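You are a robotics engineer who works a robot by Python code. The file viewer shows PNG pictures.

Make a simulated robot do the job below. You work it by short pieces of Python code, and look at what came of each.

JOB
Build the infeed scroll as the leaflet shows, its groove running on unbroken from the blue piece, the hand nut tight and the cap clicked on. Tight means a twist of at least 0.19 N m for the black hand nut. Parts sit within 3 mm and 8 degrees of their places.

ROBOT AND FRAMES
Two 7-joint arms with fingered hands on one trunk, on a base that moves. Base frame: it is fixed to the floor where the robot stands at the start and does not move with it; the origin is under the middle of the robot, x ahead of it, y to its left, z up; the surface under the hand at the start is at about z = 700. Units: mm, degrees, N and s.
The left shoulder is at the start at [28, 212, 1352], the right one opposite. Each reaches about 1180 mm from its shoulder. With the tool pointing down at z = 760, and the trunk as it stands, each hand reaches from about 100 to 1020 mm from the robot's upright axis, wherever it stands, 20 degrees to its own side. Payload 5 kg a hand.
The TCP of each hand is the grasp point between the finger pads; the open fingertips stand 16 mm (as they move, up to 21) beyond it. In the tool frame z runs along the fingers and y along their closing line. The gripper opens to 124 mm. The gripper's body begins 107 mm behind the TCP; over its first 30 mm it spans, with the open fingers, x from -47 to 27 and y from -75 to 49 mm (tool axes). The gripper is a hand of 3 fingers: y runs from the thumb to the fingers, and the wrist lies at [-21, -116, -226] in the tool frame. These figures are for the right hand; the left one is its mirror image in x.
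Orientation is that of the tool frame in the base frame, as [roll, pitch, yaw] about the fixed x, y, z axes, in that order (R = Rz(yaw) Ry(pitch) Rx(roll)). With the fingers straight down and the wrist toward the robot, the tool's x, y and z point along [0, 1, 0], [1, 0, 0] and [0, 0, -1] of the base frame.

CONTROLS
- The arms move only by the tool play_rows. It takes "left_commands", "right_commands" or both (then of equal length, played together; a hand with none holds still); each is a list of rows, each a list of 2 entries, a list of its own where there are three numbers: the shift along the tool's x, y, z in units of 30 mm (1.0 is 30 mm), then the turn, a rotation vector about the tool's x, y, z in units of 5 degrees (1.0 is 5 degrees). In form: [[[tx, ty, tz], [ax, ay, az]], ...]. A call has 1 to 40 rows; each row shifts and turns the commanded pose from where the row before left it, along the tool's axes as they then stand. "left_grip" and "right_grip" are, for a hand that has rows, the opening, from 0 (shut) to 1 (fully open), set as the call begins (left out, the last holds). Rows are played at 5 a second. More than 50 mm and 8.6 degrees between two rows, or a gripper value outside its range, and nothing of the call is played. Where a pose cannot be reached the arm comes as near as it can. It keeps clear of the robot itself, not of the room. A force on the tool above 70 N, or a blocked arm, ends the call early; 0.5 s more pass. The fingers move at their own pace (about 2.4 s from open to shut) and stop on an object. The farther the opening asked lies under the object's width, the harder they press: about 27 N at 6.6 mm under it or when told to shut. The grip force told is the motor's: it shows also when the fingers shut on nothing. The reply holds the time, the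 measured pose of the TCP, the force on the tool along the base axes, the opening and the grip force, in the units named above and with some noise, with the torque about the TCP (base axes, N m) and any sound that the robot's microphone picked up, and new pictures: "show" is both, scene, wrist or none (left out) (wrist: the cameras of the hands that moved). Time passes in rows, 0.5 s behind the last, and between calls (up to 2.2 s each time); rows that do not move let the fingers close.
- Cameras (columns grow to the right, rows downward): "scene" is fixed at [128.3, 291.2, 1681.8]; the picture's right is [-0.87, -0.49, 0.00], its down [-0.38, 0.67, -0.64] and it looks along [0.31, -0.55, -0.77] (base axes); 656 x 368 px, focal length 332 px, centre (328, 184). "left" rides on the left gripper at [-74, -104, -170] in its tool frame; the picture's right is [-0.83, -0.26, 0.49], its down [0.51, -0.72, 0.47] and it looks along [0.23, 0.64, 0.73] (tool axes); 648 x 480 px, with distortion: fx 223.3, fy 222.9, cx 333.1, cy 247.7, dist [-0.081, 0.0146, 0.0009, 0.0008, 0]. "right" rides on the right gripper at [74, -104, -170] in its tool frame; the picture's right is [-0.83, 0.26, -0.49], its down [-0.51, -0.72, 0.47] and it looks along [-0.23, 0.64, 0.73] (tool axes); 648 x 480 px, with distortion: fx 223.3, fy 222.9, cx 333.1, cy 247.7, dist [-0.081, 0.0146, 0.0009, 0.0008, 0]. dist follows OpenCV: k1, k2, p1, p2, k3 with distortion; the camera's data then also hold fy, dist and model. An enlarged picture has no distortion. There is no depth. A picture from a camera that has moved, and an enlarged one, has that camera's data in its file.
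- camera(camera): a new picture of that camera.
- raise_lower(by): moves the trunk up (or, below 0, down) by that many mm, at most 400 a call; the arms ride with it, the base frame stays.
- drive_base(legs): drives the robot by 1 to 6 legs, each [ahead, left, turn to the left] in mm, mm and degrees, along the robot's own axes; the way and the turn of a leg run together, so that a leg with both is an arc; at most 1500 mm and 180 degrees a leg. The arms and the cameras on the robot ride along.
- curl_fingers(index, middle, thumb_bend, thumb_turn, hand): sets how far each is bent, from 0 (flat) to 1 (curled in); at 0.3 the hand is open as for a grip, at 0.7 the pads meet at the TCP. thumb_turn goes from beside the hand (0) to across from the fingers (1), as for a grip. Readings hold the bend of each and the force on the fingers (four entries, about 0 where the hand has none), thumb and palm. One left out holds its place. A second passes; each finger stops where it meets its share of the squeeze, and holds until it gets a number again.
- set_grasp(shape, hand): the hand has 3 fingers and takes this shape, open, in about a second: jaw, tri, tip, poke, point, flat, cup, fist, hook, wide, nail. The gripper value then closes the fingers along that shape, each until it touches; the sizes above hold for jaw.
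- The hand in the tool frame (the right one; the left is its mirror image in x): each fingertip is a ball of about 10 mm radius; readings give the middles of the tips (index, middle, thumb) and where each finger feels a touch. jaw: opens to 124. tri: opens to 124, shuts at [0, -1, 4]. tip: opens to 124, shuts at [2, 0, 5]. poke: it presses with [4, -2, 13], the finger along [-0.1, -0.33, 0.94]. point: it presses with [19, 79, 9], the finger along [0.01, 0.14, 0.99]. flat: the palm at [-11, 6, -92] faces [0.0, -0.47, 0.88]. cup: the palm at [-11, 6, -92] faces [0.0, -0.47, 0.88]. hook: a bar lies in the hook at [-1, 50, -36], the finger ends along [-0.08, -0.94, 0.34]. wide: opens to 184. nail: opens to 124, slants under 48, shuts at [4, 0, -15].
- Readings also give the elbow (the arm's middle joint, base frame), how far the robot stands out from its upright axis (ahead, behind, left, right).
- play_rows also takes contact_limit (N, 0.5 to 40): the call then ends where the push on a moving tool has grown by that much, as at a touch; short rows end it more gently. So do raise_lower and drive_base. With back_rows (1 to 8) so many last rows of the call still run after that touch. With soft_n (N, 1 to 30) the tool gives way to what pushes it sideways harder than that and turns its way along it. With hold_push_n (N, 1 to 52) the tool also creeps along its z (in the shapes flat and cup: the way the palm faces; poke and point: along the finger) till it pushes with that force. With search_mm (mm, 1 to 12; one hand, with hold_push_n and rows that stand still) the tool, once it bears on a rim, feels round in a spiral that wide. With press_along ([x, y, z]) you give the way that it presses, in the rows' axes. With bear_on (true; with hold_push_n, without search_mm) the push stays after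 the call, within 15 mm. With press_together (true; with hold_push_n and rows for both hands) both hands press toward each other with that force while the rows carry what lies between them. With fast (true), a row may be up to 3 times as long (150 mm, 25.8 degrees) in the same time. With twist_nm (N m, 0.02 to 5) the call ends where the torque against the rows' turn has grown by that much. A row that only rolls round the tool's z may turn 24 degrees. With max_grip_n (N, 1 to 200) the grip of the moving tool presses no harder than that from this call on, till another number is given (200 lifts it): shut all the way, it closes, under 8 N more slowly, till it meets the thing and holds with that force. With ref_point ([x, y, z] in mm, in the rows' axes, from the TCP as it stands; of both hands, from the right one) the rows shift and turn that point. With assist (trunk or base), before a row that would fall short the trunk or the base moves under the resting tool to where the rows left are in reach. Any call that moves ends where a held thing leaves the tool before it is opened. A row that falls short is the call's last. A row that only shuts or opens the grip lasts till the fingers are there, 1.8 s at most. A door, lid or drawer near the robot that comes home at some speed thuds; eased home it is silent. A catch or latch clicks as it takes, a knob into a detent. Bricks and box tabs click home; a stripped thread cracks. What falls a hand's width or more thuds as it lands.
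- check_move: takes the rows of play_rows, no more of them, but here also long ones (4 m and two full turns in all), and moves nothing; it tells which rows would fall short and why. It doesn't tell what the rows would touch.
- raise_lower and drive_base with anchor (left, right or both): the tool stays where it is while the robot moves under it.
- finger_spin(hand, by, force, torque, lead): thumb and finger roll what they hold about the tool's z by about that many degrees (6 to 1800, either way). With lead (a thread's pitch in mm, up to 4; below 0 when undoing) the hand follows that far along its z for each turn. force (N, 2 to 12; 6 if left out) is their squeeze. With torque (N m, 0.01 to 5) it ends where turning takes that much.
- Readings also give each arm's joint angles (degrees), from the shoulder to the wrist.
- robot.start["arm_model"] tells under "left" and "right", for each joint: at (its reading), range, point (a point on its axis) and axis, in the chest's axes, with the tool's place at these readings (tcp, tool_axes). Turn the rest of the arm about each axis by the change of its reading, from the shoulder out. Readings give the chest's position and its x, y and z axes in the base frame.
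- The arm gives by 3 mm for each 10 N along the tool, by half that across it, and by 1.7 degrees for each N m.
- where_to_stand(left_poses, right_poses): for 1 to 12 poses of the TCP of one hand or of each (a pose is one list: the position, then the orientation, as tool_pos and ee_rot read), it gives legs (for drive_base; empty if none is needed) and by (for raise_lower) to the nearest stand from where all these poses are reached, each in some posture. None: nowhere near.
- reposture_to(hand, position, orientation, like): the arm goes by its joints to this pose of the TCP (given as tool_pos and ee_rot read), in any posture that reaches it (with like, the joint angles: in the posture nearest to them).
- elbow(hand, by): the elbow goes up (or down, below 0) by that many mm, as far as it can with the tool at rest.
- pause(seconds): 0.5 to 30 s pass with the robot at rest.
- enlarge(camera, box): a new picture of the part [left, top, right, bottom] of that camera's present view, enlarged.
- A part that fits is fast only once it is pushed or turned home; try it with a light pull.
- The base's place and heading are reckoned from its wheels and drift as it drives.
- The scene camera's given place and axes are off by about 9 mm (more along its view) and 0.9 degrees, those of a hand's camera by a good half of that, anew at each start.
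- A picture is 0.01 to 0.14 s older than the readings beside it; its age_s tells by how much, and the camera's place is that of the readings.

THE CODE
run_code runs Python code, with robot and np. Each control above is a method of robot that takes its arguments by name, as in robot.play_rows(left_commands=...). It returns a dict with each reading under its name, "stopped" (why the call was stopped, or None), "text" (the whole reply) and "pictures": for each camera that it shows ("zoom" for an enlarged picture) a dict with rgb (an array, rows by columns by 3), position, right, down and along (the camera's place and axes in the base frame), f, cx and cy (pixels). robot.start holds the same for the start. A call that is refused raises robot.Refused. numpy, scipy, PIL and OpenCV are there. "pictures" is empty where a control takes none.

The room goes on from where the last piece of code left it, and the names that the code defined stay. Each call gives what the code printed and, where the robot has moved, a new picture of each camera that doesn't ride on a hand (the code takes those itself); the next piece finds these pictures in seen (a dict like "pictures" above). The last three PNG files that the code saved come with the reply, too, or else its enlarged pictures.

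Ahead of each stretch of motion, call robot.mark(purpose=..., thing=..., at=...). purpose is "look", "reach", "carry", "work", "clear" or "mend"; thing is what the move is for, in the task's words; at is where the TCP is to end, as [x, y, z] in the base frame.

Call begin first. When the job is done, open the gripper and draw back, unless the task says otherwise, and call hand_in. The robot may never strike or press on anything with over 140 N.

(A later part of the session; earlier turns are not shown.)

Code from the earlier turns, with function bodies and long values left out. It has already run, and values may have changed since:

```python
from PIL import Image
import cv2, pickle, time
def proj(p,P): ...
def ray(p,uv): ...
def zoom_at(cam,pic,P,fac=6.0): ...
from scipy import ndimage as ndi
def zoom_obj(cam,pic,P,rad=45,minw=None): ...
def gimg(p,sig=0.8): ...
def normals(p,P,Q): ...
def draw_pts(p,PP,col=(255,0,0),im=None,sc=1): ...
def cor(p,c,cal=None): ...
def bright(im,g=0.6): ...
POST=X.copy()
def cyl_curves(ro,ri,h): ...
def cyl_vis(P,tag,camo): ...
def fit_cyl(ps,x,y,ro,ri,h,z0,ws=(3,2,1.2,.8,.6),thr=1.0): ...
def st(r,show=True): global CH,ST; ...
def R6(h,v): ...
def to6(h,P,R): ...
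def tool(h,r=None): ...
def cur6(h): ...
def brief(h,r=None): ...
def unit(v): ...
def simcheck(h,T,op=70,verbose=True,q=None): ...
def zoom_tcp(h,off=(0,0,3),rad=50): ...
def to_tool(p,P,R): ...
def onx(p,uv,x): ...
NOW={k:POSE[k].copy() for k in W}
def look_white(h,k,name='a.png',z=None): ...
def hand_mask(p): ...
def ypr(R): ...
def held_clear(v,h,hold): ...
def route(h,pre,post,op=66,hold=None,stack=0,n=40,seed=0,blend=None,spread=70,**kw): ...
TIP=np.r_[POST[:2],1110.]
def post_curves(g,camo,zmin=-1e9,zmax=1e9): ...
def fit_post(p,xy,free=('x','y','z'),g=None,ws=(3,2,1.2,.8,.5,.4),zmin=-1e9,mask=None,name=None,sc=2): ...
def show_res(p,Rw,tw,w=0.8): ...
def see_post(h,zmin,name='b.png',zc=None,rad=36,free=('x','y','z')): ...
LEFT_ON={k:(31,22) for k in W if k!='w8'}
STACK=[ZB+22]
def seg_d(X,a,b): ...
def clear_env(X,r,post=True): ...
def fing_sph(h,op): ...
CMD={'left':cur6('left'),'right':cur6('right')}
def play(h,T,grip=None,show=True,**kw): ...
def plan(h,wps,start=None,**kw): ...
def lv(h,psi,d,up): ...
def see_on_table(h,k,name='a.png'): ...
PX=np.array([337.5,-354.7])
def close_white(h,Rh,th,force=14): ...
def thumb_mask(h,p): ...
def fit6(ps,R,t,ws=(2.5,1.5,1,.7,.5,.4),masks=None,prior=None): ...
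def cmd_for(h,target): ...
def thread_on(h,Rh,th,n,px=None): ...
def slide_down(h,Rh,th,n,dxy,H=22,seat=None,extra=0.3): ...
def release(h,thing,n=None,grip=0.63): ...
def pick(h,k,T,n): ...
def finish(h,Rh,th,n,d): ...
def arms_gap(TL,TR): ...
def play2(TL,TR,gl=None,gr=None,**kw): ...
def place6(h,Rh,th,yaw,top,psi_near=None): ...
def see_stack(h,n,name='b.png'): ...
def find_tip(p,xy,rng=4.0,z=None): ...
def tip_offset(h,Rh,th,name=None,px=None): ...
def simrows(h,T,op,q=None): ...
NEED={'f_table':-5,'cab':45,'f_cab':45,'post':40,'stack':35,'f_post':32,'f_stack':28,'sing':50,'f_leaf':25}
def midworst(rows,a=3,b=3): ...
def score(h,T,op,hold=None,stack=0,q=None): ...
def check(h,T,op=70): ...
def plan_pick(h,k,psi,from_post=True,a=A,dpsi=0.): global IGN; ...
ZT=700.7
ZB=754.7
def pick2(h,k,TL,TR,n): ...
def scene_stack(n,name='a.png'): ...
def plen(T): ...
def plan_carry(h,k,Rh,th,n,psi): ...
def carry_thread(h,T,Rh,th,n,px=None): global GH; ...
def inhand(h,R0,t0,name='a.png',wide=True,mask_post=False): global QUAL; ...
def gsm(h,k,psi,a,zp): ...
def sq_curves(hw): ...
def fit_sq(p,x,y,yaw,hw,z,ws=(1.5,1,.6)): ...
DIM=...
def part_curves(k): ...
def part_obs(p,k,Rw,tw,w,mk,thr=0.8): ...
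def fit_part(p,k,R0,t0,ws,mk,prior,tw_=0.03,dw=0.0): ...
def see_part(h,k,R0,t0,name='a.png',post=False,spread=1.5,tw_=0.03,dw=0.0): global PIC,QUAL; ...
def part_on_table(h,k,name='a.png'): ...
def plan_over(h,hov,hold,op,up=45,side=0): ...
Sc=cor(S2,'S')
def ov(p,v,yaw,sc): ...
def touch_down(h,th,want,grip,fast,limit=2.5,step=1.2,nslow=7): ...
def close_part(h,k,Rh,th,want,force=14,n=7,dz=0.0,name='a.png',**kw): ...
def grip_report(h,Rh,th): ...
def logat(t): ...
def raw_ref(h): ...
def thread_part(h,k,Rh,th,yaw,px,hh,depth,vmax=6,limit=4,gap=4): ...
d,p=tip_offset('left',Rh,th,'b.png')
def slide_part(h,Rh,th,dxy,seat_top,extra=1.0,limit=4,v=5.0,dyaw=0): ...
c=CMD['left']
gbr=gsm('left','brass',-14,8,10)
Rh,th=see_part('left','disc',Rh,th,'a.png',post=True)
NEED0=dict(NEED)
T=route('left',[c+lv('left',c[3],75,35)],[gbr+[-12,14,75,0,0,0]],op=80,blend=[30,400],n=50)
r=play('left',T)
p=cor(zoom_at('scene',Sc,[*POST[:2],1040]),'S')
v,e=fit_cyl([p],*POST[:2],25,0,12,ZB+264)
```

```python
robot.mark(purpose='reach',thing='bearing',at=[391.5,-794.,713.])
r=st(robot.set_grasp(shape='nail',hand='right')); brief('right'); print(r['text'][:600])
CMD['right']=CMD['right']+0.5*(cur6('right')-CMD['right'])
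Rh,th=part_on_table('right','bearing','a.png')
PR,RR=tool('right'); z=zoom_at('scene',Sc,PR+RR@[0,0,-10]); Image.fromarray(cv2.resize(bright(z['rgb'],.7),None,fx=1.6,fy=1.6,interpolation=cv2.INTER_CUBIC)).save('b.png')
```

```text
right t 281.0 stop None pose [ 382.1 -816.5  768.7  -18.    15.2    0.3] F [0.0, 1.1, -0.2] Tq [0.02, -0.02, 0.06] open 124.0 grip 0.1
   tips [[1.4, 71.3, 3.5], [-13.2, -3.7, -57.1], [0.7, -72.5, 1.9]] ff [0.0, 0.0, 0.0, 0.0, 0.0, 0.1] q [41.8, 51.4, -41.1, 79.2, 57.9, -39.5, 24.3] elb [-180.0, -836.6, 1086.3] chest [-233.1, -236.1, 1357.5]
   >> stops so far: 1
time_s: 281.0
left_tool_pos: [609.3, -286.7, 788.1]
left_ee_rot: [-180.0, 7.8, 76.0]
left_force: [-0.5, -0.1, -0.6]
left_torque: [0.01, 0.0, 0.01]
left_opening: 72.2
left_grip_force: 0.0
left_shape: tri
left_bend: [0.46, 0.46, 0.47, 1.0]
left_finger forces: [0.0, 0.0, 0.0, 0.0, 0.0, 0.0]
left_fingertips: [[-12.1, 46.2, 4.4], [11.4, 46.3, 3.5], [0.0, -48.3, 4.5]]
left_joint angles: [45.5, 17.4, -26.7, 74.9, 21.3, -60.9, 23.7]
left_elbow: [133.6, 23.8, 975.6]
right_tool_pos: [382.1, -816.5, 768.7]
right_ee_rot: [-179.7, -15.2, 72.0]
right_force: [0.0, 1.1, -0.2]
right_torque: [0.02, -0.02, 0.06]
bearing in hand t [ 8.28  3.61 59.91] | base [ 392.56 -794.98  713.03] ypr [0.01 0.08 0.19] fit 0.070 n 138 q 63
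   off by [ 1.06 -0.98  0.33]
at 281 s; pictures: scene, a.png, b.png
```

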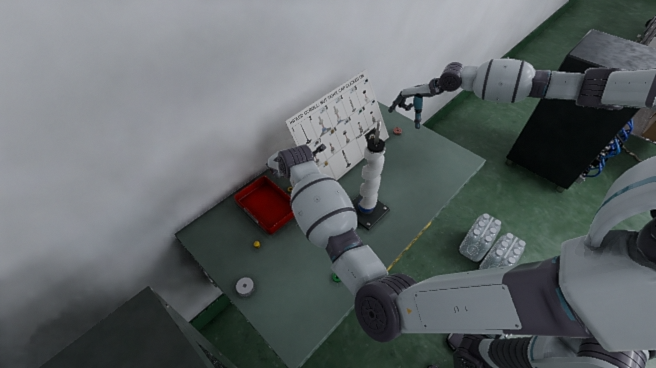

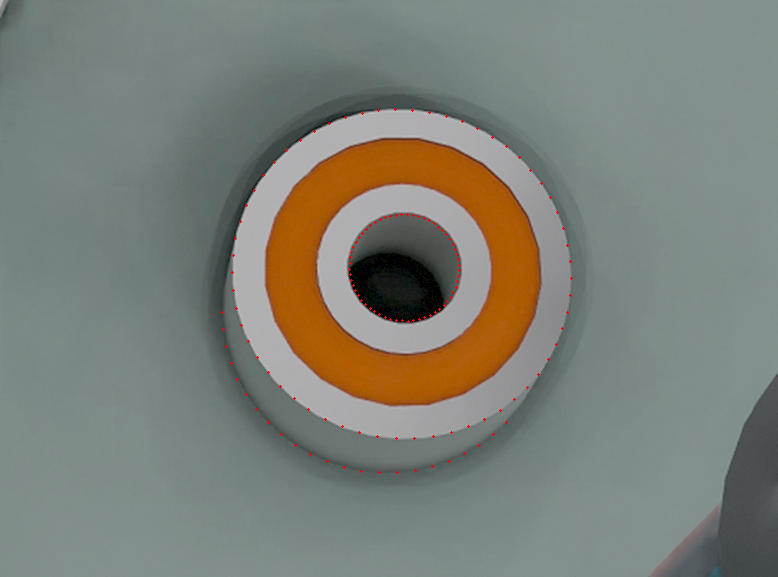

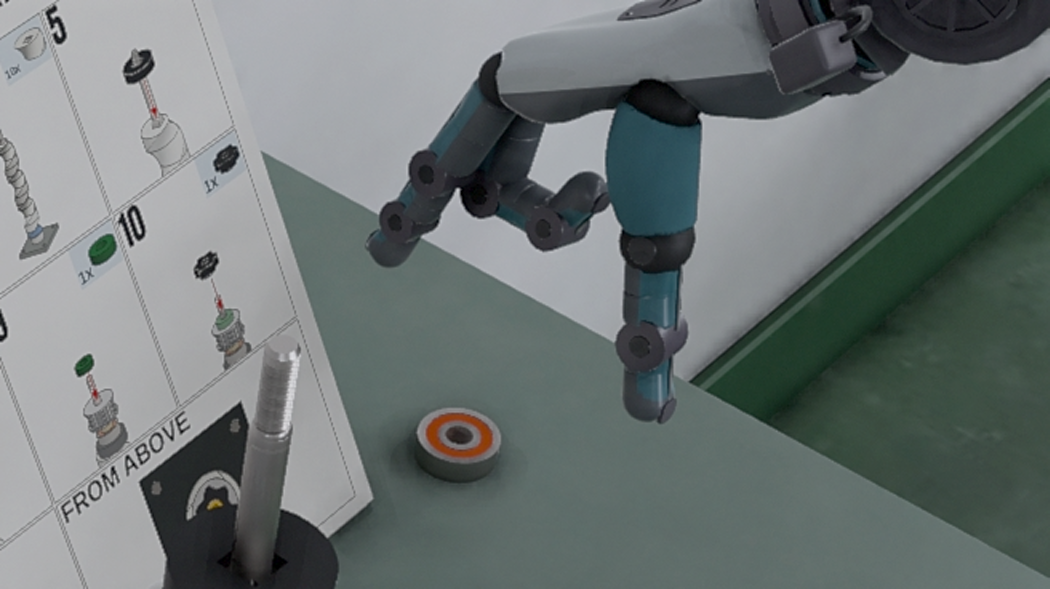

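```python
DIM['bearing']=(18.55,6.15,12.0)
P,R=tool('right'); NOW['bearing'][:2]=(R@th+P)[:2]
IGN={'bearing'}; g=np.r_[0,0,0,-18,10,0.]; g[:3]=np.r_[NOW['bearing'][:2],ZT+33]-R6('right',g)@[3,0,0]
T=plan('right',[g],n=8); check('right',T,50)
r=play('right',T,grip=0.38); print(r['right_bend'])
Rh,th=part_on_table('right','bearing','a.png')
PR,RR=tool('right'); z=zoom_at('scene',Sc,PR+RR@[0,0,-10]); Image.fromarray(cv2.resize(bright(z['rgb'],.7)[40:330,150:520],None,fx=3,fy=3,interpolation=cv2.INTER_CUBIC)).save('b.png')
z=zoom_tcp('right',off=(0,0,0),rad=55); Image.fromarray(bright(z['rgb'],.6)).save('c.png')
```

```text
rows 8 ikerr 0 q [ 42.  47. -43.  78.  47. -40.  29.] elb [-165. -817. 1065.] {'f_leaf': (49, 8), 'f_table': (16, 8)}
  mid-way {'f_table': 26}
every row is in reach
right t 283.1 stop None pose [ 391.7 -798.5  734.1  -17.9   10.2    0.1] F [-0.4, 0.2, 0.2] Tq [0.0, 0.0, -0.03] open 47.6 grip 0.1
   tips [[3.5, 32.5, -15.4], [-13.2, -3.7, -57.1], [3.1, -34.0, -16.3]] ff [0.0, 0.0, 0.0, 0.0, 0.1, 0.1] q [41.7, 47.5, -42.5, 78.0, 47.0, -40.2, 29.1] elb [-166.6, -815.4, 1063.4] chest [-233.2, -236.1, 1357.5]
   >> right joints allow a turn about the tool's z of: [150.0, -100.0]
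   >> stops so far: 1
[0.64, 0.93, 0.45, 1.0]
bearing in hand t [-0.25 -1.01 20.64] | base [ 391.75 -794.94  713.75] ypr [ 0.   -0.17  0.05] fit 0.060 n 114 q 62
   off by [-0.81  0.04  1.05]
at 283 s; pictures: scene, a.png, b.png, c.png
```

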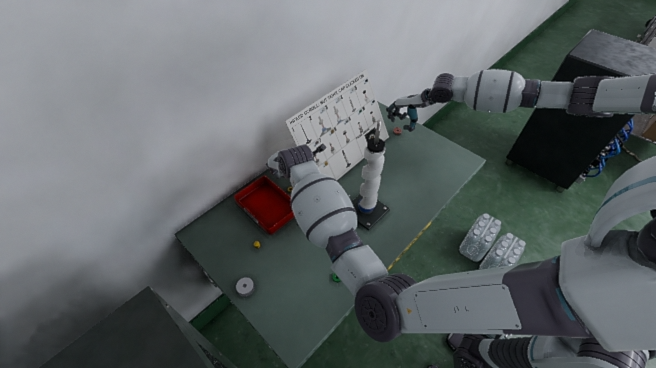

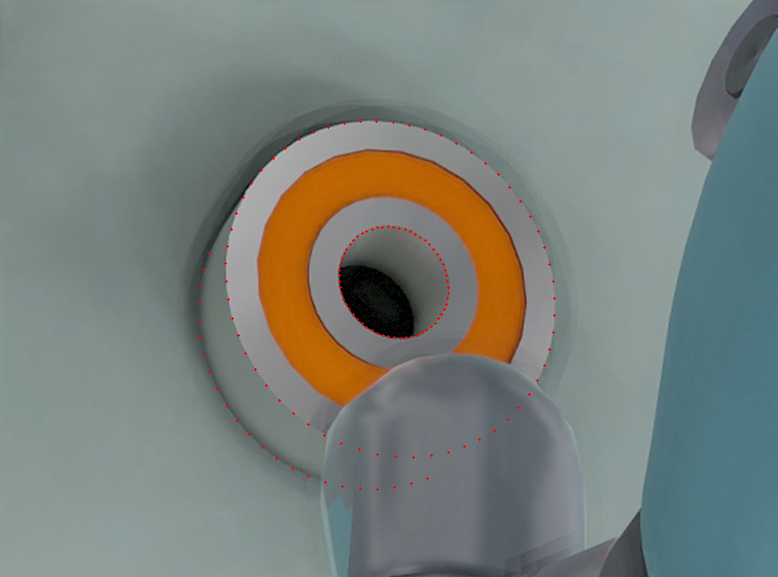

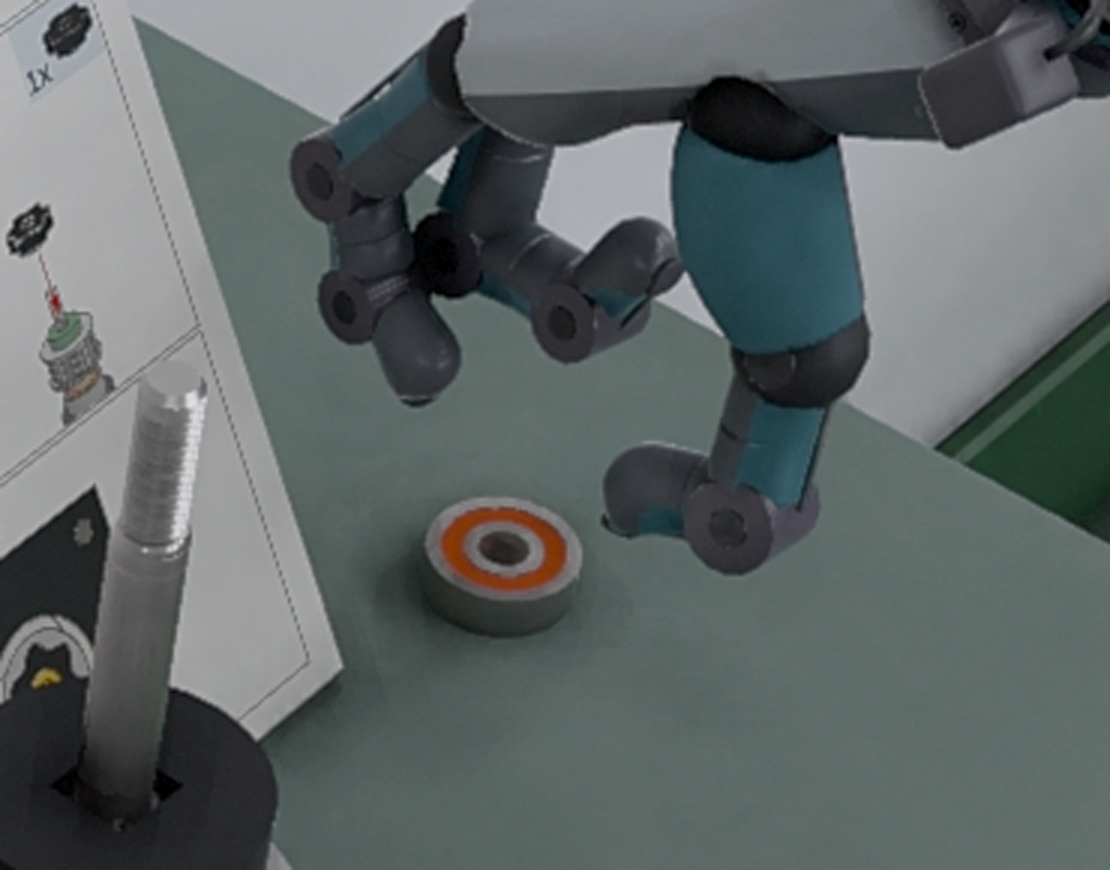

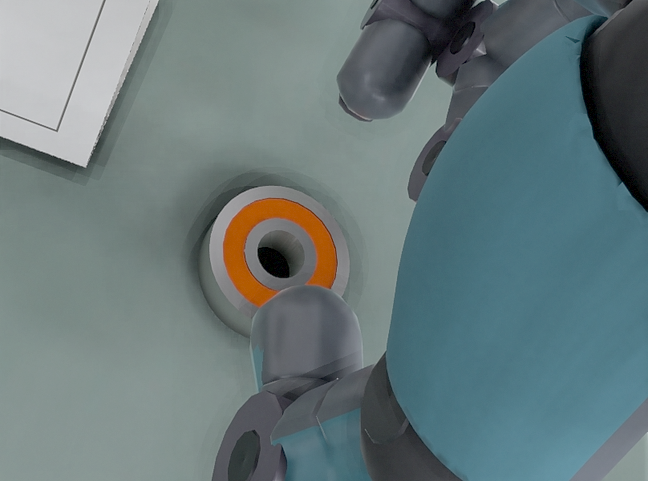

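```python
PR,RR=tool('right'); zs=to_tool(cor(zoom_at('scene',Sc,PR+RR@[0,0,-10]),'S'),PR,RR); zh=to_tool(cor(zoom_tcp('right',off=(0,0,0),rad=55),'R'),PR,RR)
def onx(p,uv,x):
    d=ray(p,np.array([uv],float))[0]; return p['position']+d*(x-p['position'][0])/d[0]
f=lambda u,v:[(u+.5)/3-.5+150,(v+.5)/3-.5+40]
print('bearing top by scene',onx(zs,f(503,545),th[0]),'by hand',th)
for nm,uv,x in (('thumb knuckle',f(729,524),18),('thumb nail',f(603,522),5),('thumb ball',f(647,486),3.1),('index nail',f(418,405),5),('index ball',f(422,360),3.5),('index DIP',f(343,306),16),('middle DIP',f(562,320),-2),('middle PIP',f(436,257),-2)):
    print(nm,onx(zs,uv,x))
for nm,a_,b_ in (('thumb knuckle',f(729,524),[242,455]),('middle DIP',f(562,320),[433,157]),('index nail',f(418,405),[352,115]),('middle PIP',f(436,257),[464,38])):
    d1=ray(zs,np.array([a_],float))[0]; d2=ray(zh,np.array([b_],float))[0]; s=np.linalg.lstsq(np.c_[d1,-d2],zh['position']-zs['position'],rcond=None)[0]
    print(nm,zs['position']+d1*s[0],zh['position']+d2*s[1])
```

```text
bearing top by scene [-0.25 -0.85 21.52] by hand [-0.25 -1.01 20.64]
thumb knuckle [ 18.   -63.59 -28.35]
thumb nail [  5.   -26.74  -2.31]
thumb ball [  3.1  -33.57 -15.67]
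index nail [ 5.  29.5 -3.1]
index ball [  3.5   32.86 -13.36]
index DIP [ 16.    50.47 -23.14]
middle DIP [ -2.     3.48 -38.75]
middle PIP [ -2.   40.4 -35.9]
thumb knuckle [ 12.42 -60.92 -24.62] [ 12.76 -60.09 -24.7 ]
middle DIP [ -3.18   4.11 -37.99] [ -3.16   4.54 -38.31]
index nail [ 0.92 31.78 -0.31] [ 0.94 32.1  -0.55]
middle PIP [ -7.22  43.34 -32.51] [ -7.37  44.22 -33.51]
at 283 s; pictures: 659_zoom.png, 661_zoom.png
```

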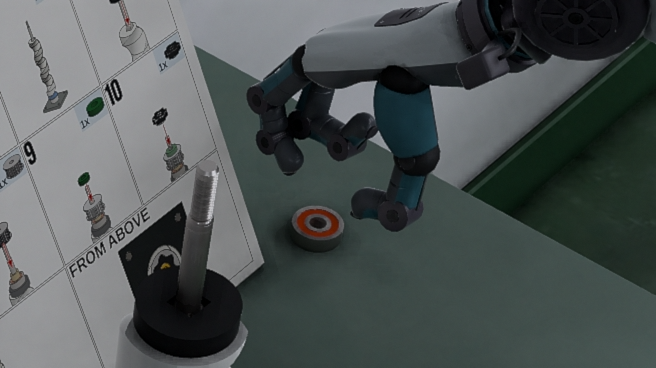

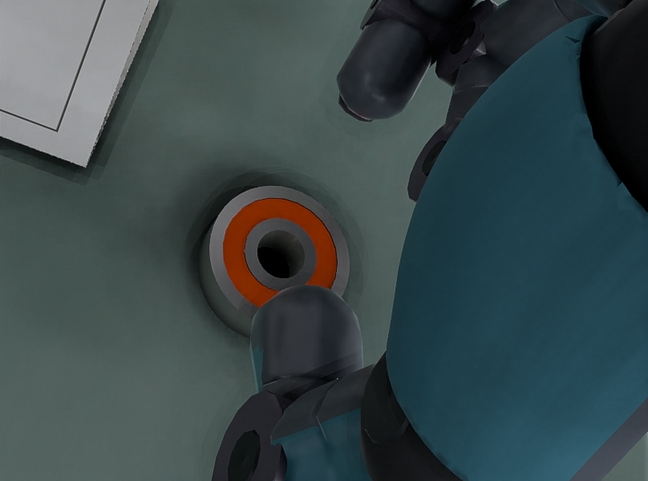

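```python
NP={'right':np.array([3.3,-0.7,-11.]),'left':np.array([-3.3,-0.7,-11.])}
def nail_down(h,th,hh,a=None,limit=2.5,grip=None,nail=-2.0):
    P,R=tool(h); top=R@th+P; c=CMD[h]; m=cur6(h); e=m.copy()
    if a is not None: e[4]=a
    e[5]=0; Re=R6(h,e); e[:2]=top[:2]-(Re@NP[h])[:2]; e[2]=top[2]-hh+nail
    e=cmd_for(h,e); D=c[2]-e[2]; print('shift',e-c); zs=[0.]
    while zs[-1]<D+5: zs.append(zs[-1]+min(5,max(1.2,0.5*(D-1.5-zs[-1]))))
    T=np.array([np.r_[(c+(e-c)*min(1,z/max(3,D-24)))[:2],c[2]-z,(c+(e-c)*min(1,z/max(3,D-24)))[3:]] for z in zs]); print('rows',len(T)-1)
    return play(h,T,grip=grip,contact_limit=limit)
r=nail_down('right',th,12,a=7)
Rh,th=part_on_table('right','bearing','a.png'); grip_report('right',Rh,th)
PR,RR=tool('right'); z=zoom_at('scene',Sc,PR+RR@[0,0,-10]); Image.fromarray(cv2.resize(bright(z['rgb'],.7)[60:290,200:480],None,fx=3,fy=3,interpolation=cv2.INTER_CUBIC)).save('b.png')
```

```text
shift [  0.12   1.5  -34.35   0.    -3.2   -0.1 ]
rows 15
right t 286.8 stop stopped in row 15 (right hand): the force on the tool changed by as much as was asked; the commanded pose now lies on the row's line, as far along as the tool got pose [ 391.6 -795.7  696.5  -17.9    7.    -0.2] F [0.8, 0.6, 0.4] Tq [0.03, -0.01, 0.0] open 46.9 grip 0.0
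   tips [[3.5, 32.5, -15.4], [-13.2, -3.7, -57.1], [3.1, -34.0, -16.3]] ff [0.8, 0.0, 0.0, 0.0, 0.1, 0.1] q [41.1, 44.6, -43.3, 74.6, 41.4, -38.8, 29.9] elb [-156.8, -801.6, 1050.3] chest [-233.2, -236.0, 1357.4]
   >> right_touch: [[8.4, 29.1, -3.5], -, -]
   >> right joints allow a turn about the tool's z of: [140.0, -90.0]
   >> stops so far: 1
   >> stopped in row 15 (right hand): the force on the tool changed by as much as was asked; the commanded pose now lies on the row's line, as far along as the tool got
bearing in hand t [  3.4   -0.47 -17.4 ] | base [ 391.48 -794.34  714.18] ypr [-0.   -0.05 -0.34] fit 0.060 n 116 q 62
   off by [-1.08  0.64  1.48]
  tips over top face [-1.9, 37.3, -1.2] touch [[8.4, 29.1, -3.5], None, None]
at 287 s; pictures: scene, a.png, b.png
```

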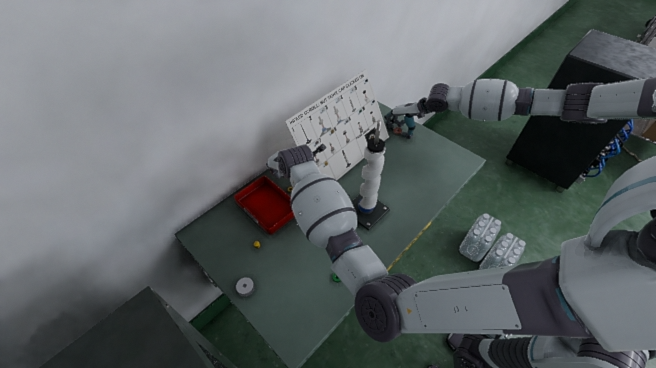

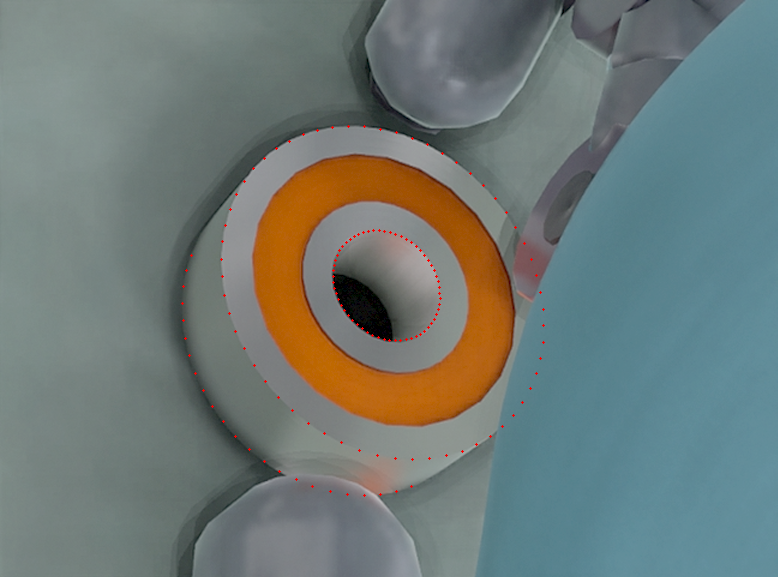

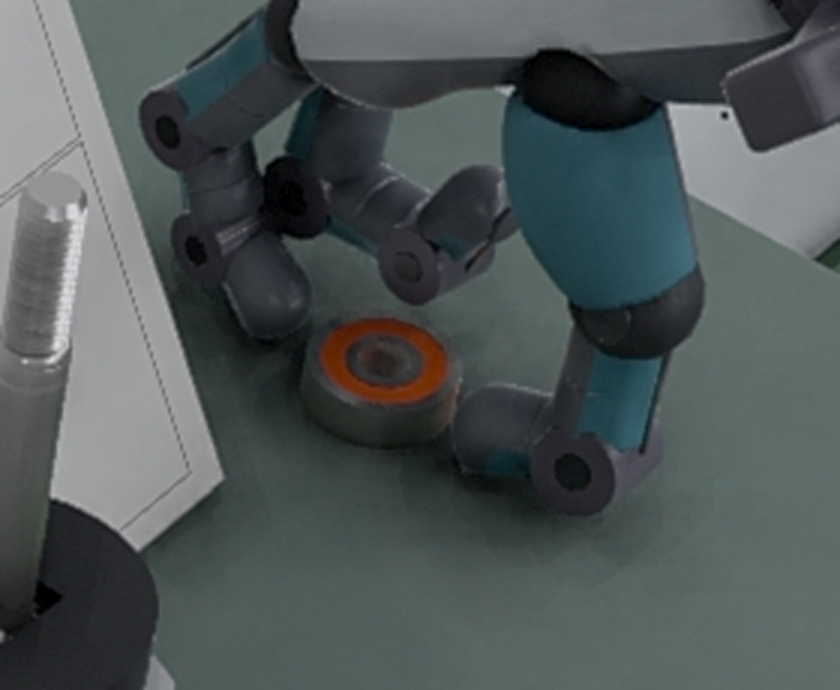

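```python
def nail_close(h,k,Rh,th,force=8,n=7,push=3):
    c=CMD[h]; r=play(h,np.array([c]*(n+1)),grip=0,max_grip_n=force,hold_push_n=push); CMD[h]=cur6(h)
    Rh,th=see_part(h,k,Rh,th,'a.png'); grip_report(h,Rh,th); return Rh,th
Rh,th=nail_close('right','bearing',Rh,th,9)
PR,RR=tool('right'); z=zoom_at('scene',Sc,PR+RR@[0,0,-10]); Image.fromarray(cv2.resize(bright(z['rgb'],.7)[60:290,200:480],None,fx=3,fy=3,interpolation=cv2.INTER_CUBIC)).save('b.png')
```

```text
right t 289.5 stop None pose [ 391.6 -795.5  696.2  -17.9    7.    -0.1] F [-0.5, 1.6, 3.2] Tq [0.01, 0.05, -0.01] open 31.1 grip 9.2
   tips [[4.2, 25.1, -14.5], [-12.4, -4.2, -69.6], [3.4, -27.3, -16.2]] ff [8.6, 0.1, 0.0, 0.1, 11.1, 0.1] q [41.2, 44.6, -43.3, 74.4, 41.4, -38.9, 29.8] elb [-156.8, -799.5, 1046.7] chest [-233.4, -235.8, 1357.5]
   >> left_mean force: [0.12, 0.0, 0.07]
   >> right_mean force: [-1.12, 0.29, 3.29]
   >> right_touch: [[2.7, 18.1, -14.8], -, [3.4, -18.6, -13.8]]
   >> right joints allow a turn about the tool's z of: [140.0, -90.0]
   >> stops so far: 1
bearing in hand t [  4.09  -0.05 -17.8 ] | base [ 392.1  -793.68  714.36] ypr [ 0.02 -0.87 -0.53] fit 0.056 n 109 q 61
  tips over top face [-3.6, 49.4, -1.2] touch [[2.7, 18.1, -14.8], None, [3.4, -18.6, -13.8]]
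at 290 s; pictures: scene, a.png, b.png
```

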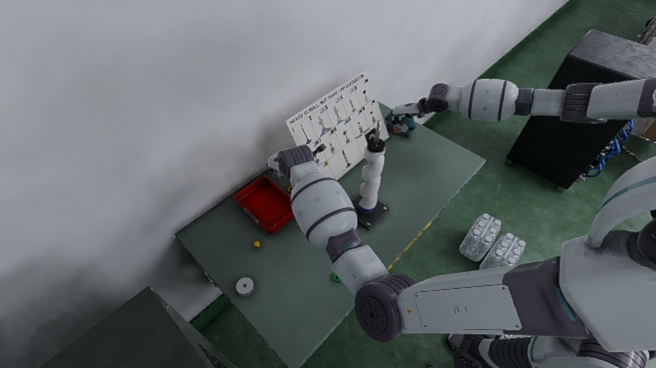

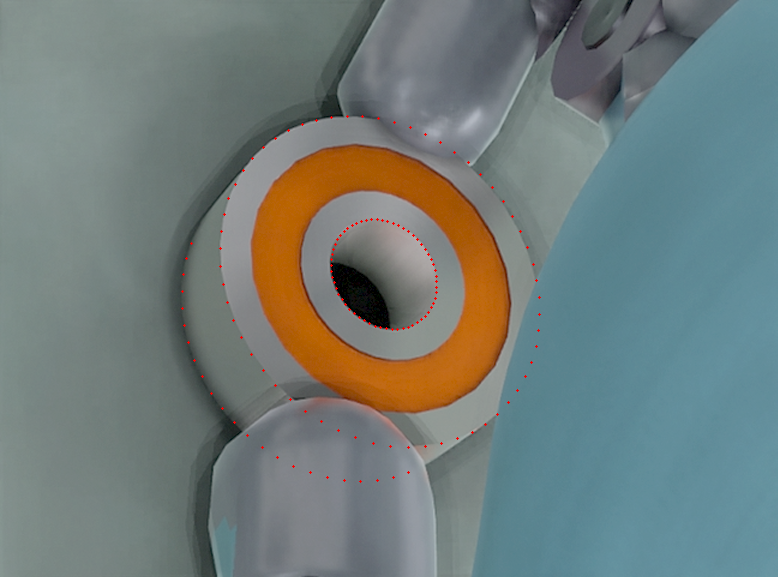

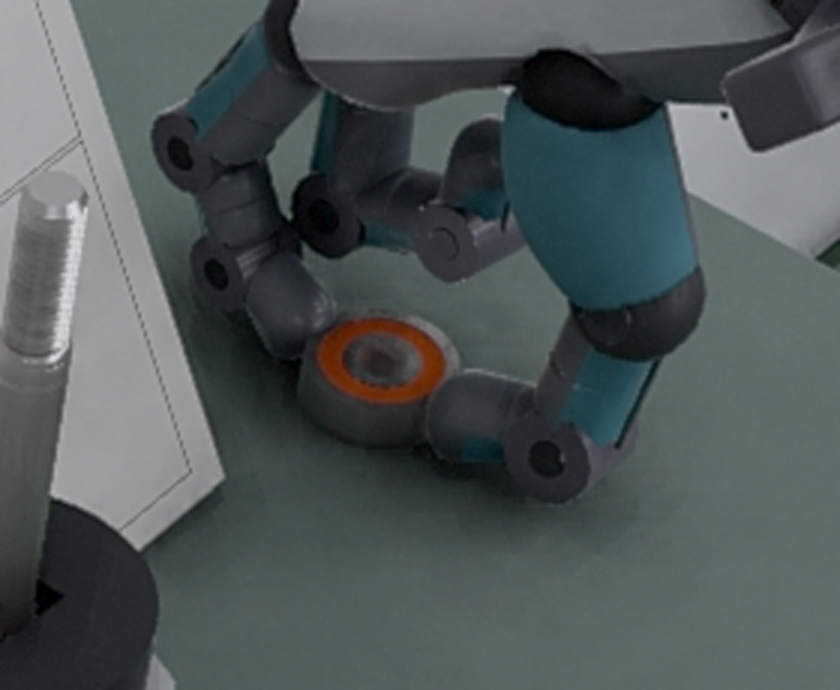

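```python
def lift_check(h,k,thing,Rh,th,wait=1.0,rows=3,dxy=(0,0)):
    LEFT_ON.pop(k,None); robot.mark(purpose='carry',thing=thing,at=[338.,-355.,float(STACK[0]+10)])
    c=CMD[h]; T=np.array([c+[dxy[0]*max(0,i-1),dxy[1]*max(0,i-1),8*i,0,0,0] for i in range(rows+1)]); r=play(h,T); assert not r['stopped']
    R1,t1=see_part(h,k,Rh,th,'a.png'); grip_report(h,R1,t1)
    if wait:
        box=[325,265,405,345] if h=='left' else [255,265,335,345]
        st(robot.pause(seconds=wait)); brief(h); R1,t1=see_part(h,k,R1,t1,'b.png'); grip_report(h,R1,t1)
    return R1,t1
Rh,th=lift_check('right','bearing','bearing',Rh,th,1.5)
```

```text
right t 290.6 stop None pose [ 392.1 -795.   716.2  -17.9    7.    -0.2] F [0.3, -0.2, -1.7] Tq [0.02, 0.0, 0.01] open 31.2 grip 8.9
   tips [[4.2, 25.1, -14.5], [-12.4, -4.2, -69.6], [2.7, -28.0, -16.6]] ff [8.1, 0.0, 0.0, 0.0, 8.0, 0.0] q [41.3, 45.8, -42.6, 77.3, 41.4, -41.0, 30.8] elb [-160.4, -807.1, 1054.9] chest [-233.0, -236.2, 1357.4]
   >> right_touch: [[2.8, 18.6, -14.8], -, [4.7, -18.9, -15.8]]
   >> right joints allow a turn about the tool's z of: [150.0, -100.0]
   >> stops so far: 1
bearing in hand t [  4.64  -1.17 -19.27] | base [ 391.62 -792.47  735.89] ypr [-0.   -0.53 -0.36] fit 0.060 n 108 q 58
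  tips over top face [-5.0, 47.8, -2.7] touch [[2.8, 18.6, -14.8], None, [4.7, -18.9, -15.8]]
right t 292.1 stop None pose [ 393.1 -794.1  717.2  -17.9    7.    -0.2] F [-1.0, 0.4, -1.2] Tq [-0.04, -0.01, 0.02] open 31.2 grip 9.2
   tips [[4.2, 25.1, -14.5], [-12.4, -4.2, -69.6], [2.7, -28.0, -16.6]] ff [8.0, 0.0, 0.0, 0.0, 8.1, 0.0] q [41.3, 45.8, -42.6, 77.3, 41.5, -41.0, 30.7] elb [-160.4, -807.1, 1054.9] chest [-233.0, -236.1, 1357.5]
   >> left_mean force: [-0.04, -0.15, -0.09]
   >> right_mean force: [-0.17, 0.11, -0.43]
   >> right_touch: [[2.6, 17.8, -14.6], -, [5.2, -18.8, -16.1]]
   >> stops so far: 1
bearing in hand t [  3.25  -1.03 -18.16] | base [ 392.37 -792.8   735.61] ypr [-0.   -0.75 -0.34] fit 0.052 n 108 q 59
  tips over top face [-3.8, 49.1, -1.3] touch [[2.6, 17.8, -14.6], None, [5.2, -18.8, -16.1]]
at 292 s; pictures: scene, a.png, b.png
```

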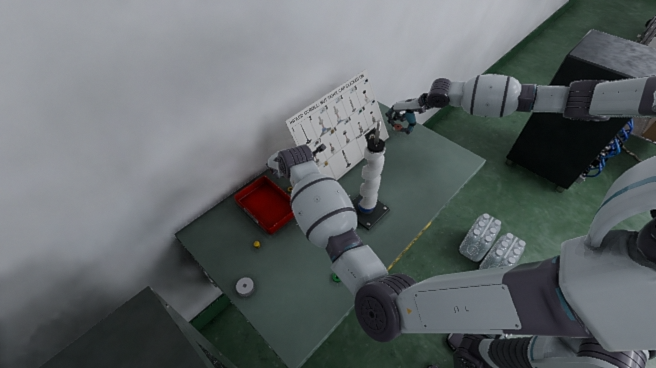

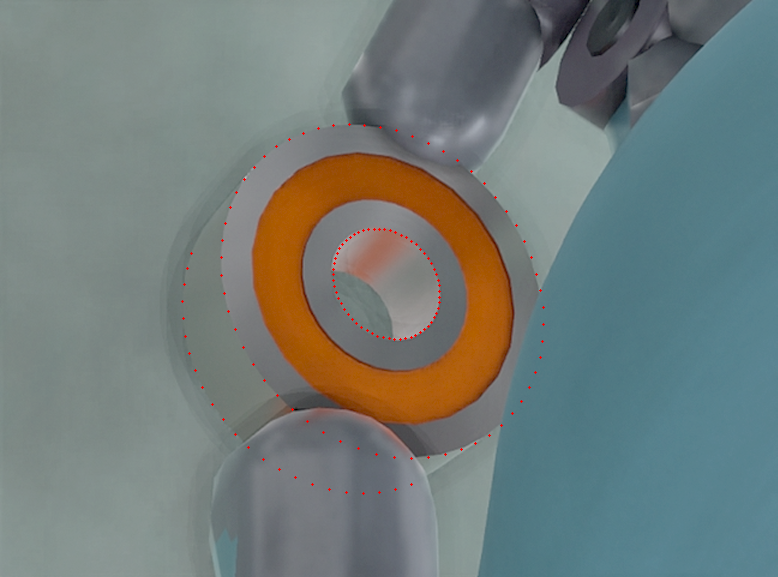

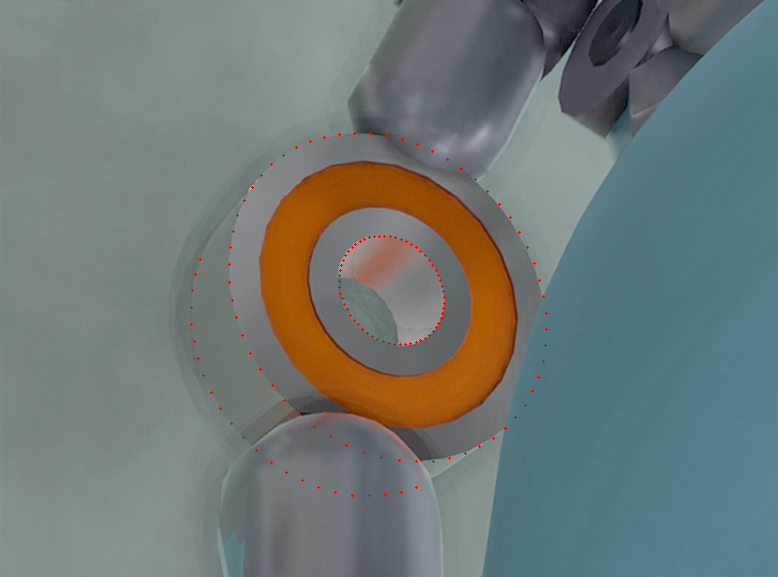

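```python
def level6(h,Rh,th,psi,top):
    # pose with the part upright, the hand at azimuth psi, the part's top centre at top
    v=to6(h,np.zeros(3),Rh.T); v[3]=psi; v[:3]=np.asarray(top,float)-R6(h,v)@th; return v
def fing_sph(h,op):
    y=op/2
    if ST[h+'_shape']=='nail' and op<50: S=[(3,y+10,-14,11),(3,-y-11,-15,13),(3,y+27,-24,14),(2,-y-37,-26,17),(0,y*.6+52,-50,15),(0,-y*.5-50,-55,24)]
    else: S=[(0,y+11,5,10),(0,-y-14,2,14),(0,y+17,-15,13),(0,-y-23,-30,20),(0,y*.6+45,-37,14),(0,-y*.5-50,-55,24)]
    S=np.array(S+[(-13,-4,-57,11),(-15,4,-39,12),(-15,35,-42,13),(6,55,-78,20),(-22,55,-78,20),(5,25,-100,22),(-25,25,-100,22),(3,-5,-117,24),(-25,-5,-117,24),(1,-35,-135,26),(-25,-35,-135,26),(0,-60,-90,28)],float)
    if h=='left': S[:,0]*=-1
    return S
IGN=set()
for psi in (-18,0,15):
    hov=level6('right',Rh,th,psi,[339,-357,TIP[2]+12+28]); print(hov)
    T=plan_over('right',hov,(th,19,12),31,up=25); print('gap',min(arms_gap(np.array([CMD['left']]),np.vstack([T,T[-1]-[0,0,110,0,0,0]]))))
    simcheck('right',np.vstack([T,T[-1]-[0,0,50,0,0,0],T[-1]-[0,0,110,0,0,0]]),31)
```

```text
[ 339.49 -358.19 1132.87  -18.      7.09    0.63]
cost 28.9 len 641
rows 17 ikerr 0 q [  67.   24.  -50.  125.   33. -112.   70.] elb [  58. -700. 1105.] {'f_post': (26, 17), 'f_leaf': (32, 3), 'f_table': (20, 0), 'lim6': (16, 17)}
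  mid-way {'f_leaf': 32, 'lim6': 38}
every row is in reach
held clearance 34
gap 98
rows 19 ikerr 0 q [  59.   27.  -56.  124.   24. -101.   71.] elb [   5. -712. 1058.] {'post': (69, 19), 'f_post': (1, 18), 'f_leaf': (32, 3), 'f_table': (20, 0), 'f_stack': (-5, 19), 'lim6': (16, 17)}
[ 339.84 -357.98 1132.87    0.      7.09    0.63]
cost 28.9 len 641
rows 17 ikerr 0 q [ 68.  29. -49. 124.  43. -99.  56.] elb [  41. -734. 1121.] {'f_post': (27, 17), 'f_leaf': (31, 3), 'f_table': (20, 0)}
  mid-way {'f_leaf': 31}
every row is in reach
held clearance 34
gap 89
rows 19 ikerr 0 q [ 59.  31. -54. 123.  34. -89.  55.] elb [ -10. -740. 1072.] {'f_post': (1, 19), 'f_leaf': (31, 3), 'f_table': (20, 0), 'f_stack': (-5, 19)}
[ 340.06 -357.73 1132.87   15.      7.09    0.63]
cost 28.9 len 641
rows 17 ikerr 0 q [ 69.  32. -49. 122.  52. -90.  43.] elb [  31. -754. 1134.] {'f_post': (27, 17), 'f_leaf': (30, 3), 'f_table': (20, 0)}
  mid-way {'f_leaf': 30}
every row is in reach
held clearance 34
gap 86
rows 19 ikerr 0 q [ 60.  34. -54. 120.  44. -81.  40.] elb [ -16. -756. 1084.] {'f_post': (1, 19), 'f_leaf': (30, 3), 'f_table': (20, 0), 'f_stack': (-5, 19)}
at 292 s; pictures: scene
```

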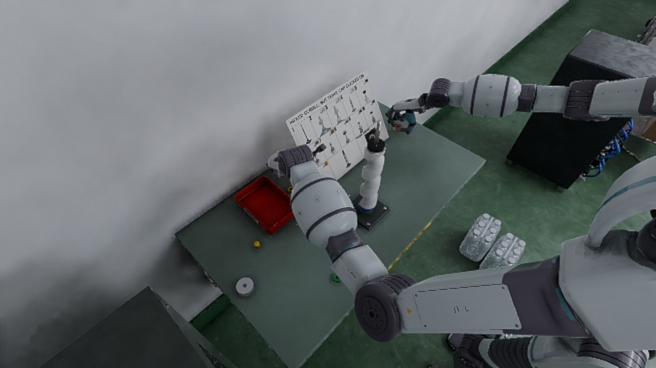

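```python
hov=level6('right',Rh,th,0,[339,-357,TIP[2]+12+28])
T=plan_over('right',hov,(th,19,12),31,up=25)
r=play('right',T); assert not r['stopped']
def rel_tip(h,k,Rh,th,scene=True,rng=4.0):
    c=h[0].upper(); Rh,th=see_part(h,k,Rh,th,'a.png'); P,R=tool(h); top=R@th+P; Rw=R@Rh
    pic=robot.camera(camera=h)['pictures'][h]; ph=cor(zoom_obj(h,cor(pic,c),[*PX,TIP[2]],16),c); xy,s=find_tip(ph,PX,rng); Xh=np.r_[xy,TIP[2]]
    a=np.radians(np.arange(0,360,12.)); ring=np.c_[3.96*np.cos(a),3.96*np.sin(a),0*a]
    Image.fromarray(bright(draw_pts(ph,ring+Xh),.8)).save('b.png'); v=top-Xh; print('hand cam: tip',xy,'score %.0f'%s,'part - tip',v)
    if scene:
        ps=cor(zoom_at('scene',Sc,[*PX,TIP[2]+15]),'S'); xs,s2=find_tip(ps,PX,3.0); Xs=np.r_[xs,TIP[2]]; rg=np.random.default_rng(0); best=None
        for i in range(8):
            o=fit_part(ps,k,Rw,Xs+v+rg.normal(size=3)*(i>0)*1.2,(2,1.2,.8,.6),None,(Rw,Xs+v),0.5,0.3)
            Pp,e,n,ppm=part_obs(ps,k,o[0],o[1],.8,None); qq=np.exp(-((((proj(ps,Pp@o[0].T+o[1])-e)*n).sum(1)/ppm)/0.15)**2).sum()
            if best is None or qq>best[0]: best=(qq,o)
        ts=best[1][1]; A_=np.zeros((3,3)); b_=np.zeros(3)
        for cam,Xt,tp in ((ph['position'],Xh,top),(ps['position'],Xs,ts)):
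            d=unit(tp-cam); M=np.eye(3)-np.outer(d,d); A_+=M; b_+=M@(tp-Xt)
        v2=np.linalg.solve(A_,b_); d=unit(ts-ps['position']); print('scene: tip',xs,'q %.0f'%best[0],'both: part - tip',v2,'miss %.2f'%np.linalg.norm(np.cross(d,v2-(ts-Xs))))
        Pp,Q,tag=part_curves(k); vis=cyl_vis(Pp,tag,ps['position']-ts); im=draw_pts(ps,np.vstack([Pp[vis][::2]@Rw.T+ts,ring[::2]+Xs]),sc=4); u=(proj(ps,[Xs+[0,0,15]])[0]*4).astype(int)
        Image.fromarray(bright(im[max(0,u[1]-400):u[1]+400,max(0,u[0]-400):u[0]+400],.7)).save('c.png'); return Rh,th,v,v2
    return Rh,th,v,v
Rh,th,v1,v2=rel_tip('right','bearing',Rh,th)
```

```text
cost 28.9 len 641
rows 17 ikerr 0 q [ 68.  29. -49. 124.  43. -99.  56.] elb [  41. -734. 1121.] {'f_post': (27, 17), 'f_leaf': (31, 3), 'f_table': (20, 0)}
  mid-way {'f_leaf': 31}
every row is in reach
held clearance 34
right t 295.9 stop None pose [ 342.3 -356.9 1129.7   -0.     7.     0.8] F [0.9, -0.6, -1.2] Tq [-0.01, -0.02, -0.02] open 30.8 grip 9.1
   tips [[4.2, 25.1, -14.5], [-12.4, -4.2, -69.6], [2.7, -28.0, -16.6]] ff [7.8, 0.0, 0.0, 0.0, 7.7, 0.0] q [67.8, 28.5, -49.6, 124.2, 42.8, -99.1, 56.3] elb [40.5, -730.2, 1120.7] chest [-233.3, -236.1, 1357.8]
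   >> right_touch: [[2.8, 17.2, -15.1], -, [5.4, -19.0, -15.9]]
   >> right joints allow a turn about the tool's z of: [100.0, -230.0]
   >> stops so far: 1
bearing in hand t [  2.94  -0.83 -18.61] | base [ 341.73 -356.25 1148.54] ypr [18.11  4.29  9.2 ] fit 0.098 n 64 q 23
hand cam: tip [ 333.66 -351.66] score 66 part - tip [ 8.07 -4.59 37.24]
scene: tip [ 338.06 -356.38] q 34 both: part - tip [ 8.87 -5.13 35.15] miss 0.37
at 296 s; pictures: scene, a.png, b.png, c.png
```

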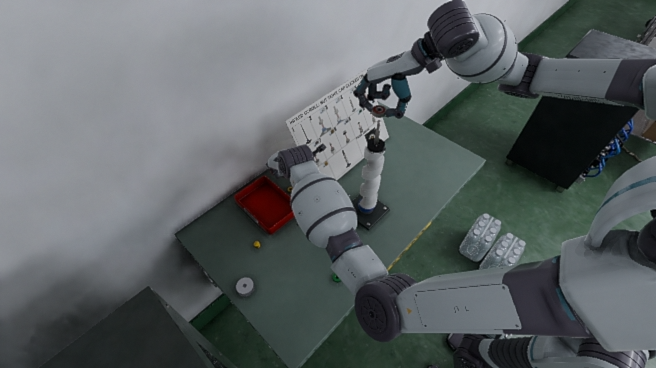

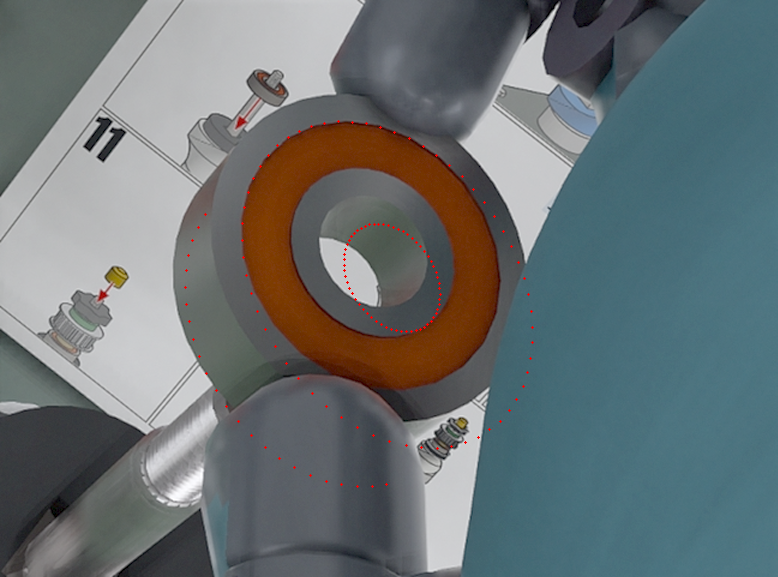

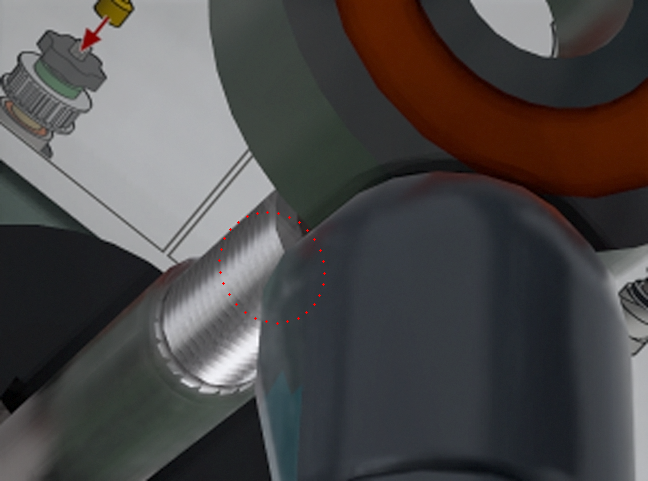

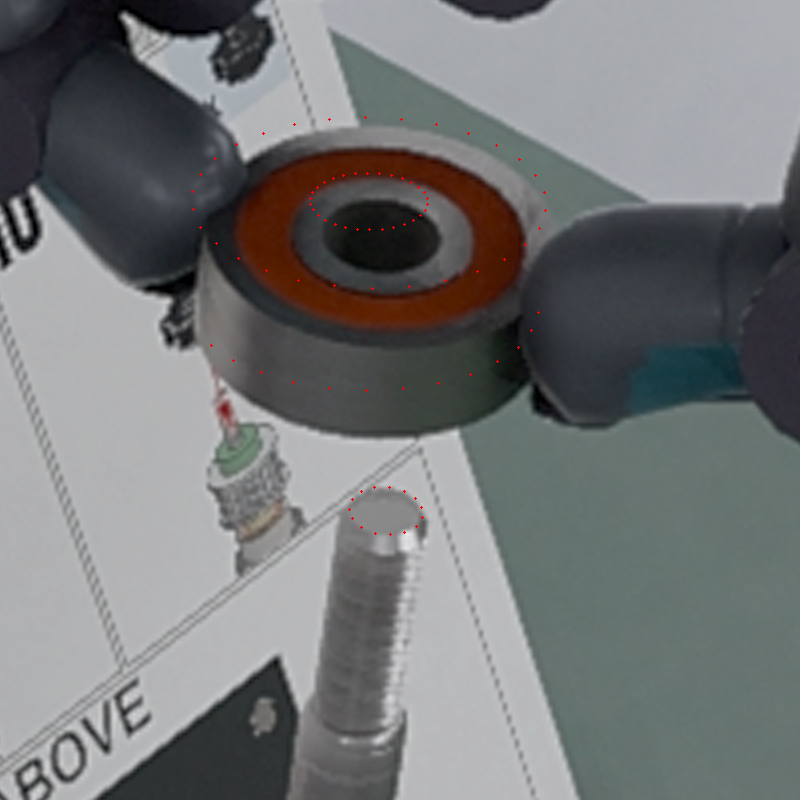

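```python
RINGS={'bearing':(9.65,15.05)}
def part_curves(k):
    if k=='nut': return nut_curves(*NUT)
    ro,ri,hh=DIM[k]; P,Q,tag=cyl_curves(ro,max(ri,0),hh)
    if ri<0:
        a,b=sq_curves(-ri); P=np.vstack([P,a]); Q=np.vstack([Q,b]); tag=np.r_[tag,np.ones(len(a))]
    for rr in RINGS.get(k,()):
        a,b,t=cyl_curves(rr,0,1); P=np.vstack([P,a[t==0]]); Q=np.vstack([Q,b[t==0]]); tag=np.r_[tag,np.ones((t==0).sum())]
    return P,Q,tag
def coarse(p,P,Q,t,mk=None,rng=5.0,stp=0.25,top=3):
    # best image shifts (mm across the view) of a curve model
    G=cv2.GaussianBlur(gimg(p),(0,0),1.0); gy,gx=np.gradient(G,axis=(0,1)); uv,n=normals(p,P,Q)
    if mk is not None: ok=mk(uv); uv,n=uv[ok],n[ok]
    ppm=p['f']/np.dot(t-p['position'],p['along']); a=np.arange(-rng,rng+1e-6,stp); I,J=np.meshgrid(a,a,indexing='ij')
    X=(uv[None,:,0]+I.reshape(-1,1)*ppm).astype(np.float32); Y=(uv[None,:,1]+J.reshape(-1,1)*ppm).astype(np.float32)
    g=cv2.remap(gx.astype(np.float32),X,Y,cv2.INTER_LINEAR)*n[None,:,0:1]+cv2.remap(gy.astype(np.float32),X,Y,cv2.INTER_LINEAR)*n[None,:,1:2]
    Sx=np.sqrt(np.minimum(np.linalg.norm(g,axis=2),14)).sum(1).reshape(I.shape); pk=np.argwhere(Sx==ndi.maximum_filter(Sx,7)); pk=sorted(pk,key=lambda ij:-Sx[tuple(ij)])[:top]
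    return [a[i]*p['right']+a[j]*p['down'] for i,j in pk]
def fit_best(p,k,R0,t0,mk=None,tw_=0.03,dw=0.0,rng=5.0,sig=0.08):
    P,Q,tag=part_curves(k); v=cyl_vis(P,tag,R0.T@(p['position']-t0)); best=None; rg=np.random.default_rng(1)
    def qual(Rw,tw):
        Pp,e,n,ppm=part_obs(p,k,Rw,tw,.5,mk); r=((proj(p,Pp@Rw.T+tw)-e)*n).sum(1)/ppm; return np.exp(-(r/sig)**2).sum()
    starts=[(R0,t0+d,ws) for d in coarse(p,P[v]@R0.T+t0,Q[v]@R0.T+t0,t0,mk,rng) for ws in((1.5,1,.6,.4,.3),(.8,.5,.3))]
    for i in range(len(starts)+4):
        Ra,ta,ws=starts[i] if i<len(starts) else (best[1],best[2]+rg.normal(size=3)*.35,(.8,.5,.3))
        o=fit_part(p,k,Ra,ta,ws,mk,(R0,t0),tw_,dw); qq=qual(o[0],o[1])
        if best is None or qq>best[0]: best=(qq,)+o
    return best
def see_part(h,k,R0,t0,name='a.png',post=False,spread=1.5,tw_=0.03,dw=0.0):
    global QUAL,PIC
    rad=(23 if k=='nut' else DIM[k][0])*1.25+7
    zg=zoom_tcp(h,off=t0,rad=rad); P,R=tool(h); p=to_tool(cor(zg,h[0].upper()),P,R); PIC=p
    m1=thumb_mask(h,p) if ST[h+'_shape']!='nail' else (lambda uv:np.ones(len(uv),bool)); mk=m1
    if post:
        a,b=proj(p,[t0,t0+R0[:,2]*60]); d=unit(b-a); ppm=p['f']/np.dot(t0-p['position'],p['along'])
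        mk=lambda uv:m1(uv)&~((np.abs((uv-a)@[-d[1],d[0]])<(7.5+0.04*((uv-a)@d)/ppm)*ppm)&((uv-a)@d>2*ppm))
    QUAL,Rw,tw,e,n=fit_best(p,k,R0,t0,mk,tw_,dw)
    print(k,'in hand t',tw,'| base',R@tw+P,'ypr',ypr(R@Rw),'fit %.3f n %d q %.0f'%(e,n,QUAL))
    if name:
        Pp,Q,tag=part_curves(k); v=cyl_vis(Pp,tag,Rw.T@(p['position']-tw)); Image.fromarray(bright(draw_pts(p,Pp[v]@Rw.T+tw,sc=1.2),.55)).save(name)
    return Rw,tw
RH0=R6('right',hov).T
Rh,th=see_part('right','bearing',RH0,np.array([3.6,-0.8,-18.3]),'a.png')
pic=robot.camera(camera='right')['pictures']['right']; ph=cor(zoom_obj('right',cor(pic,'R'),[*PX,1060],42),'R'); Image.fromarray(cv2.resize(bright(ph['rgb'],.6),None,fx=1.5,fy=1.5,interpolation=cv2.INTER_CUBIC)).save('b.png')
```

```text
bearing in hand t [  5.89   0.85 -18.75] | base [ 343.41 -353.34 1149.02] ypr [0.02 0.06 0.05] fit 0.097 n 237 q 84
at 296 s; pictures: a.png, b.png
```

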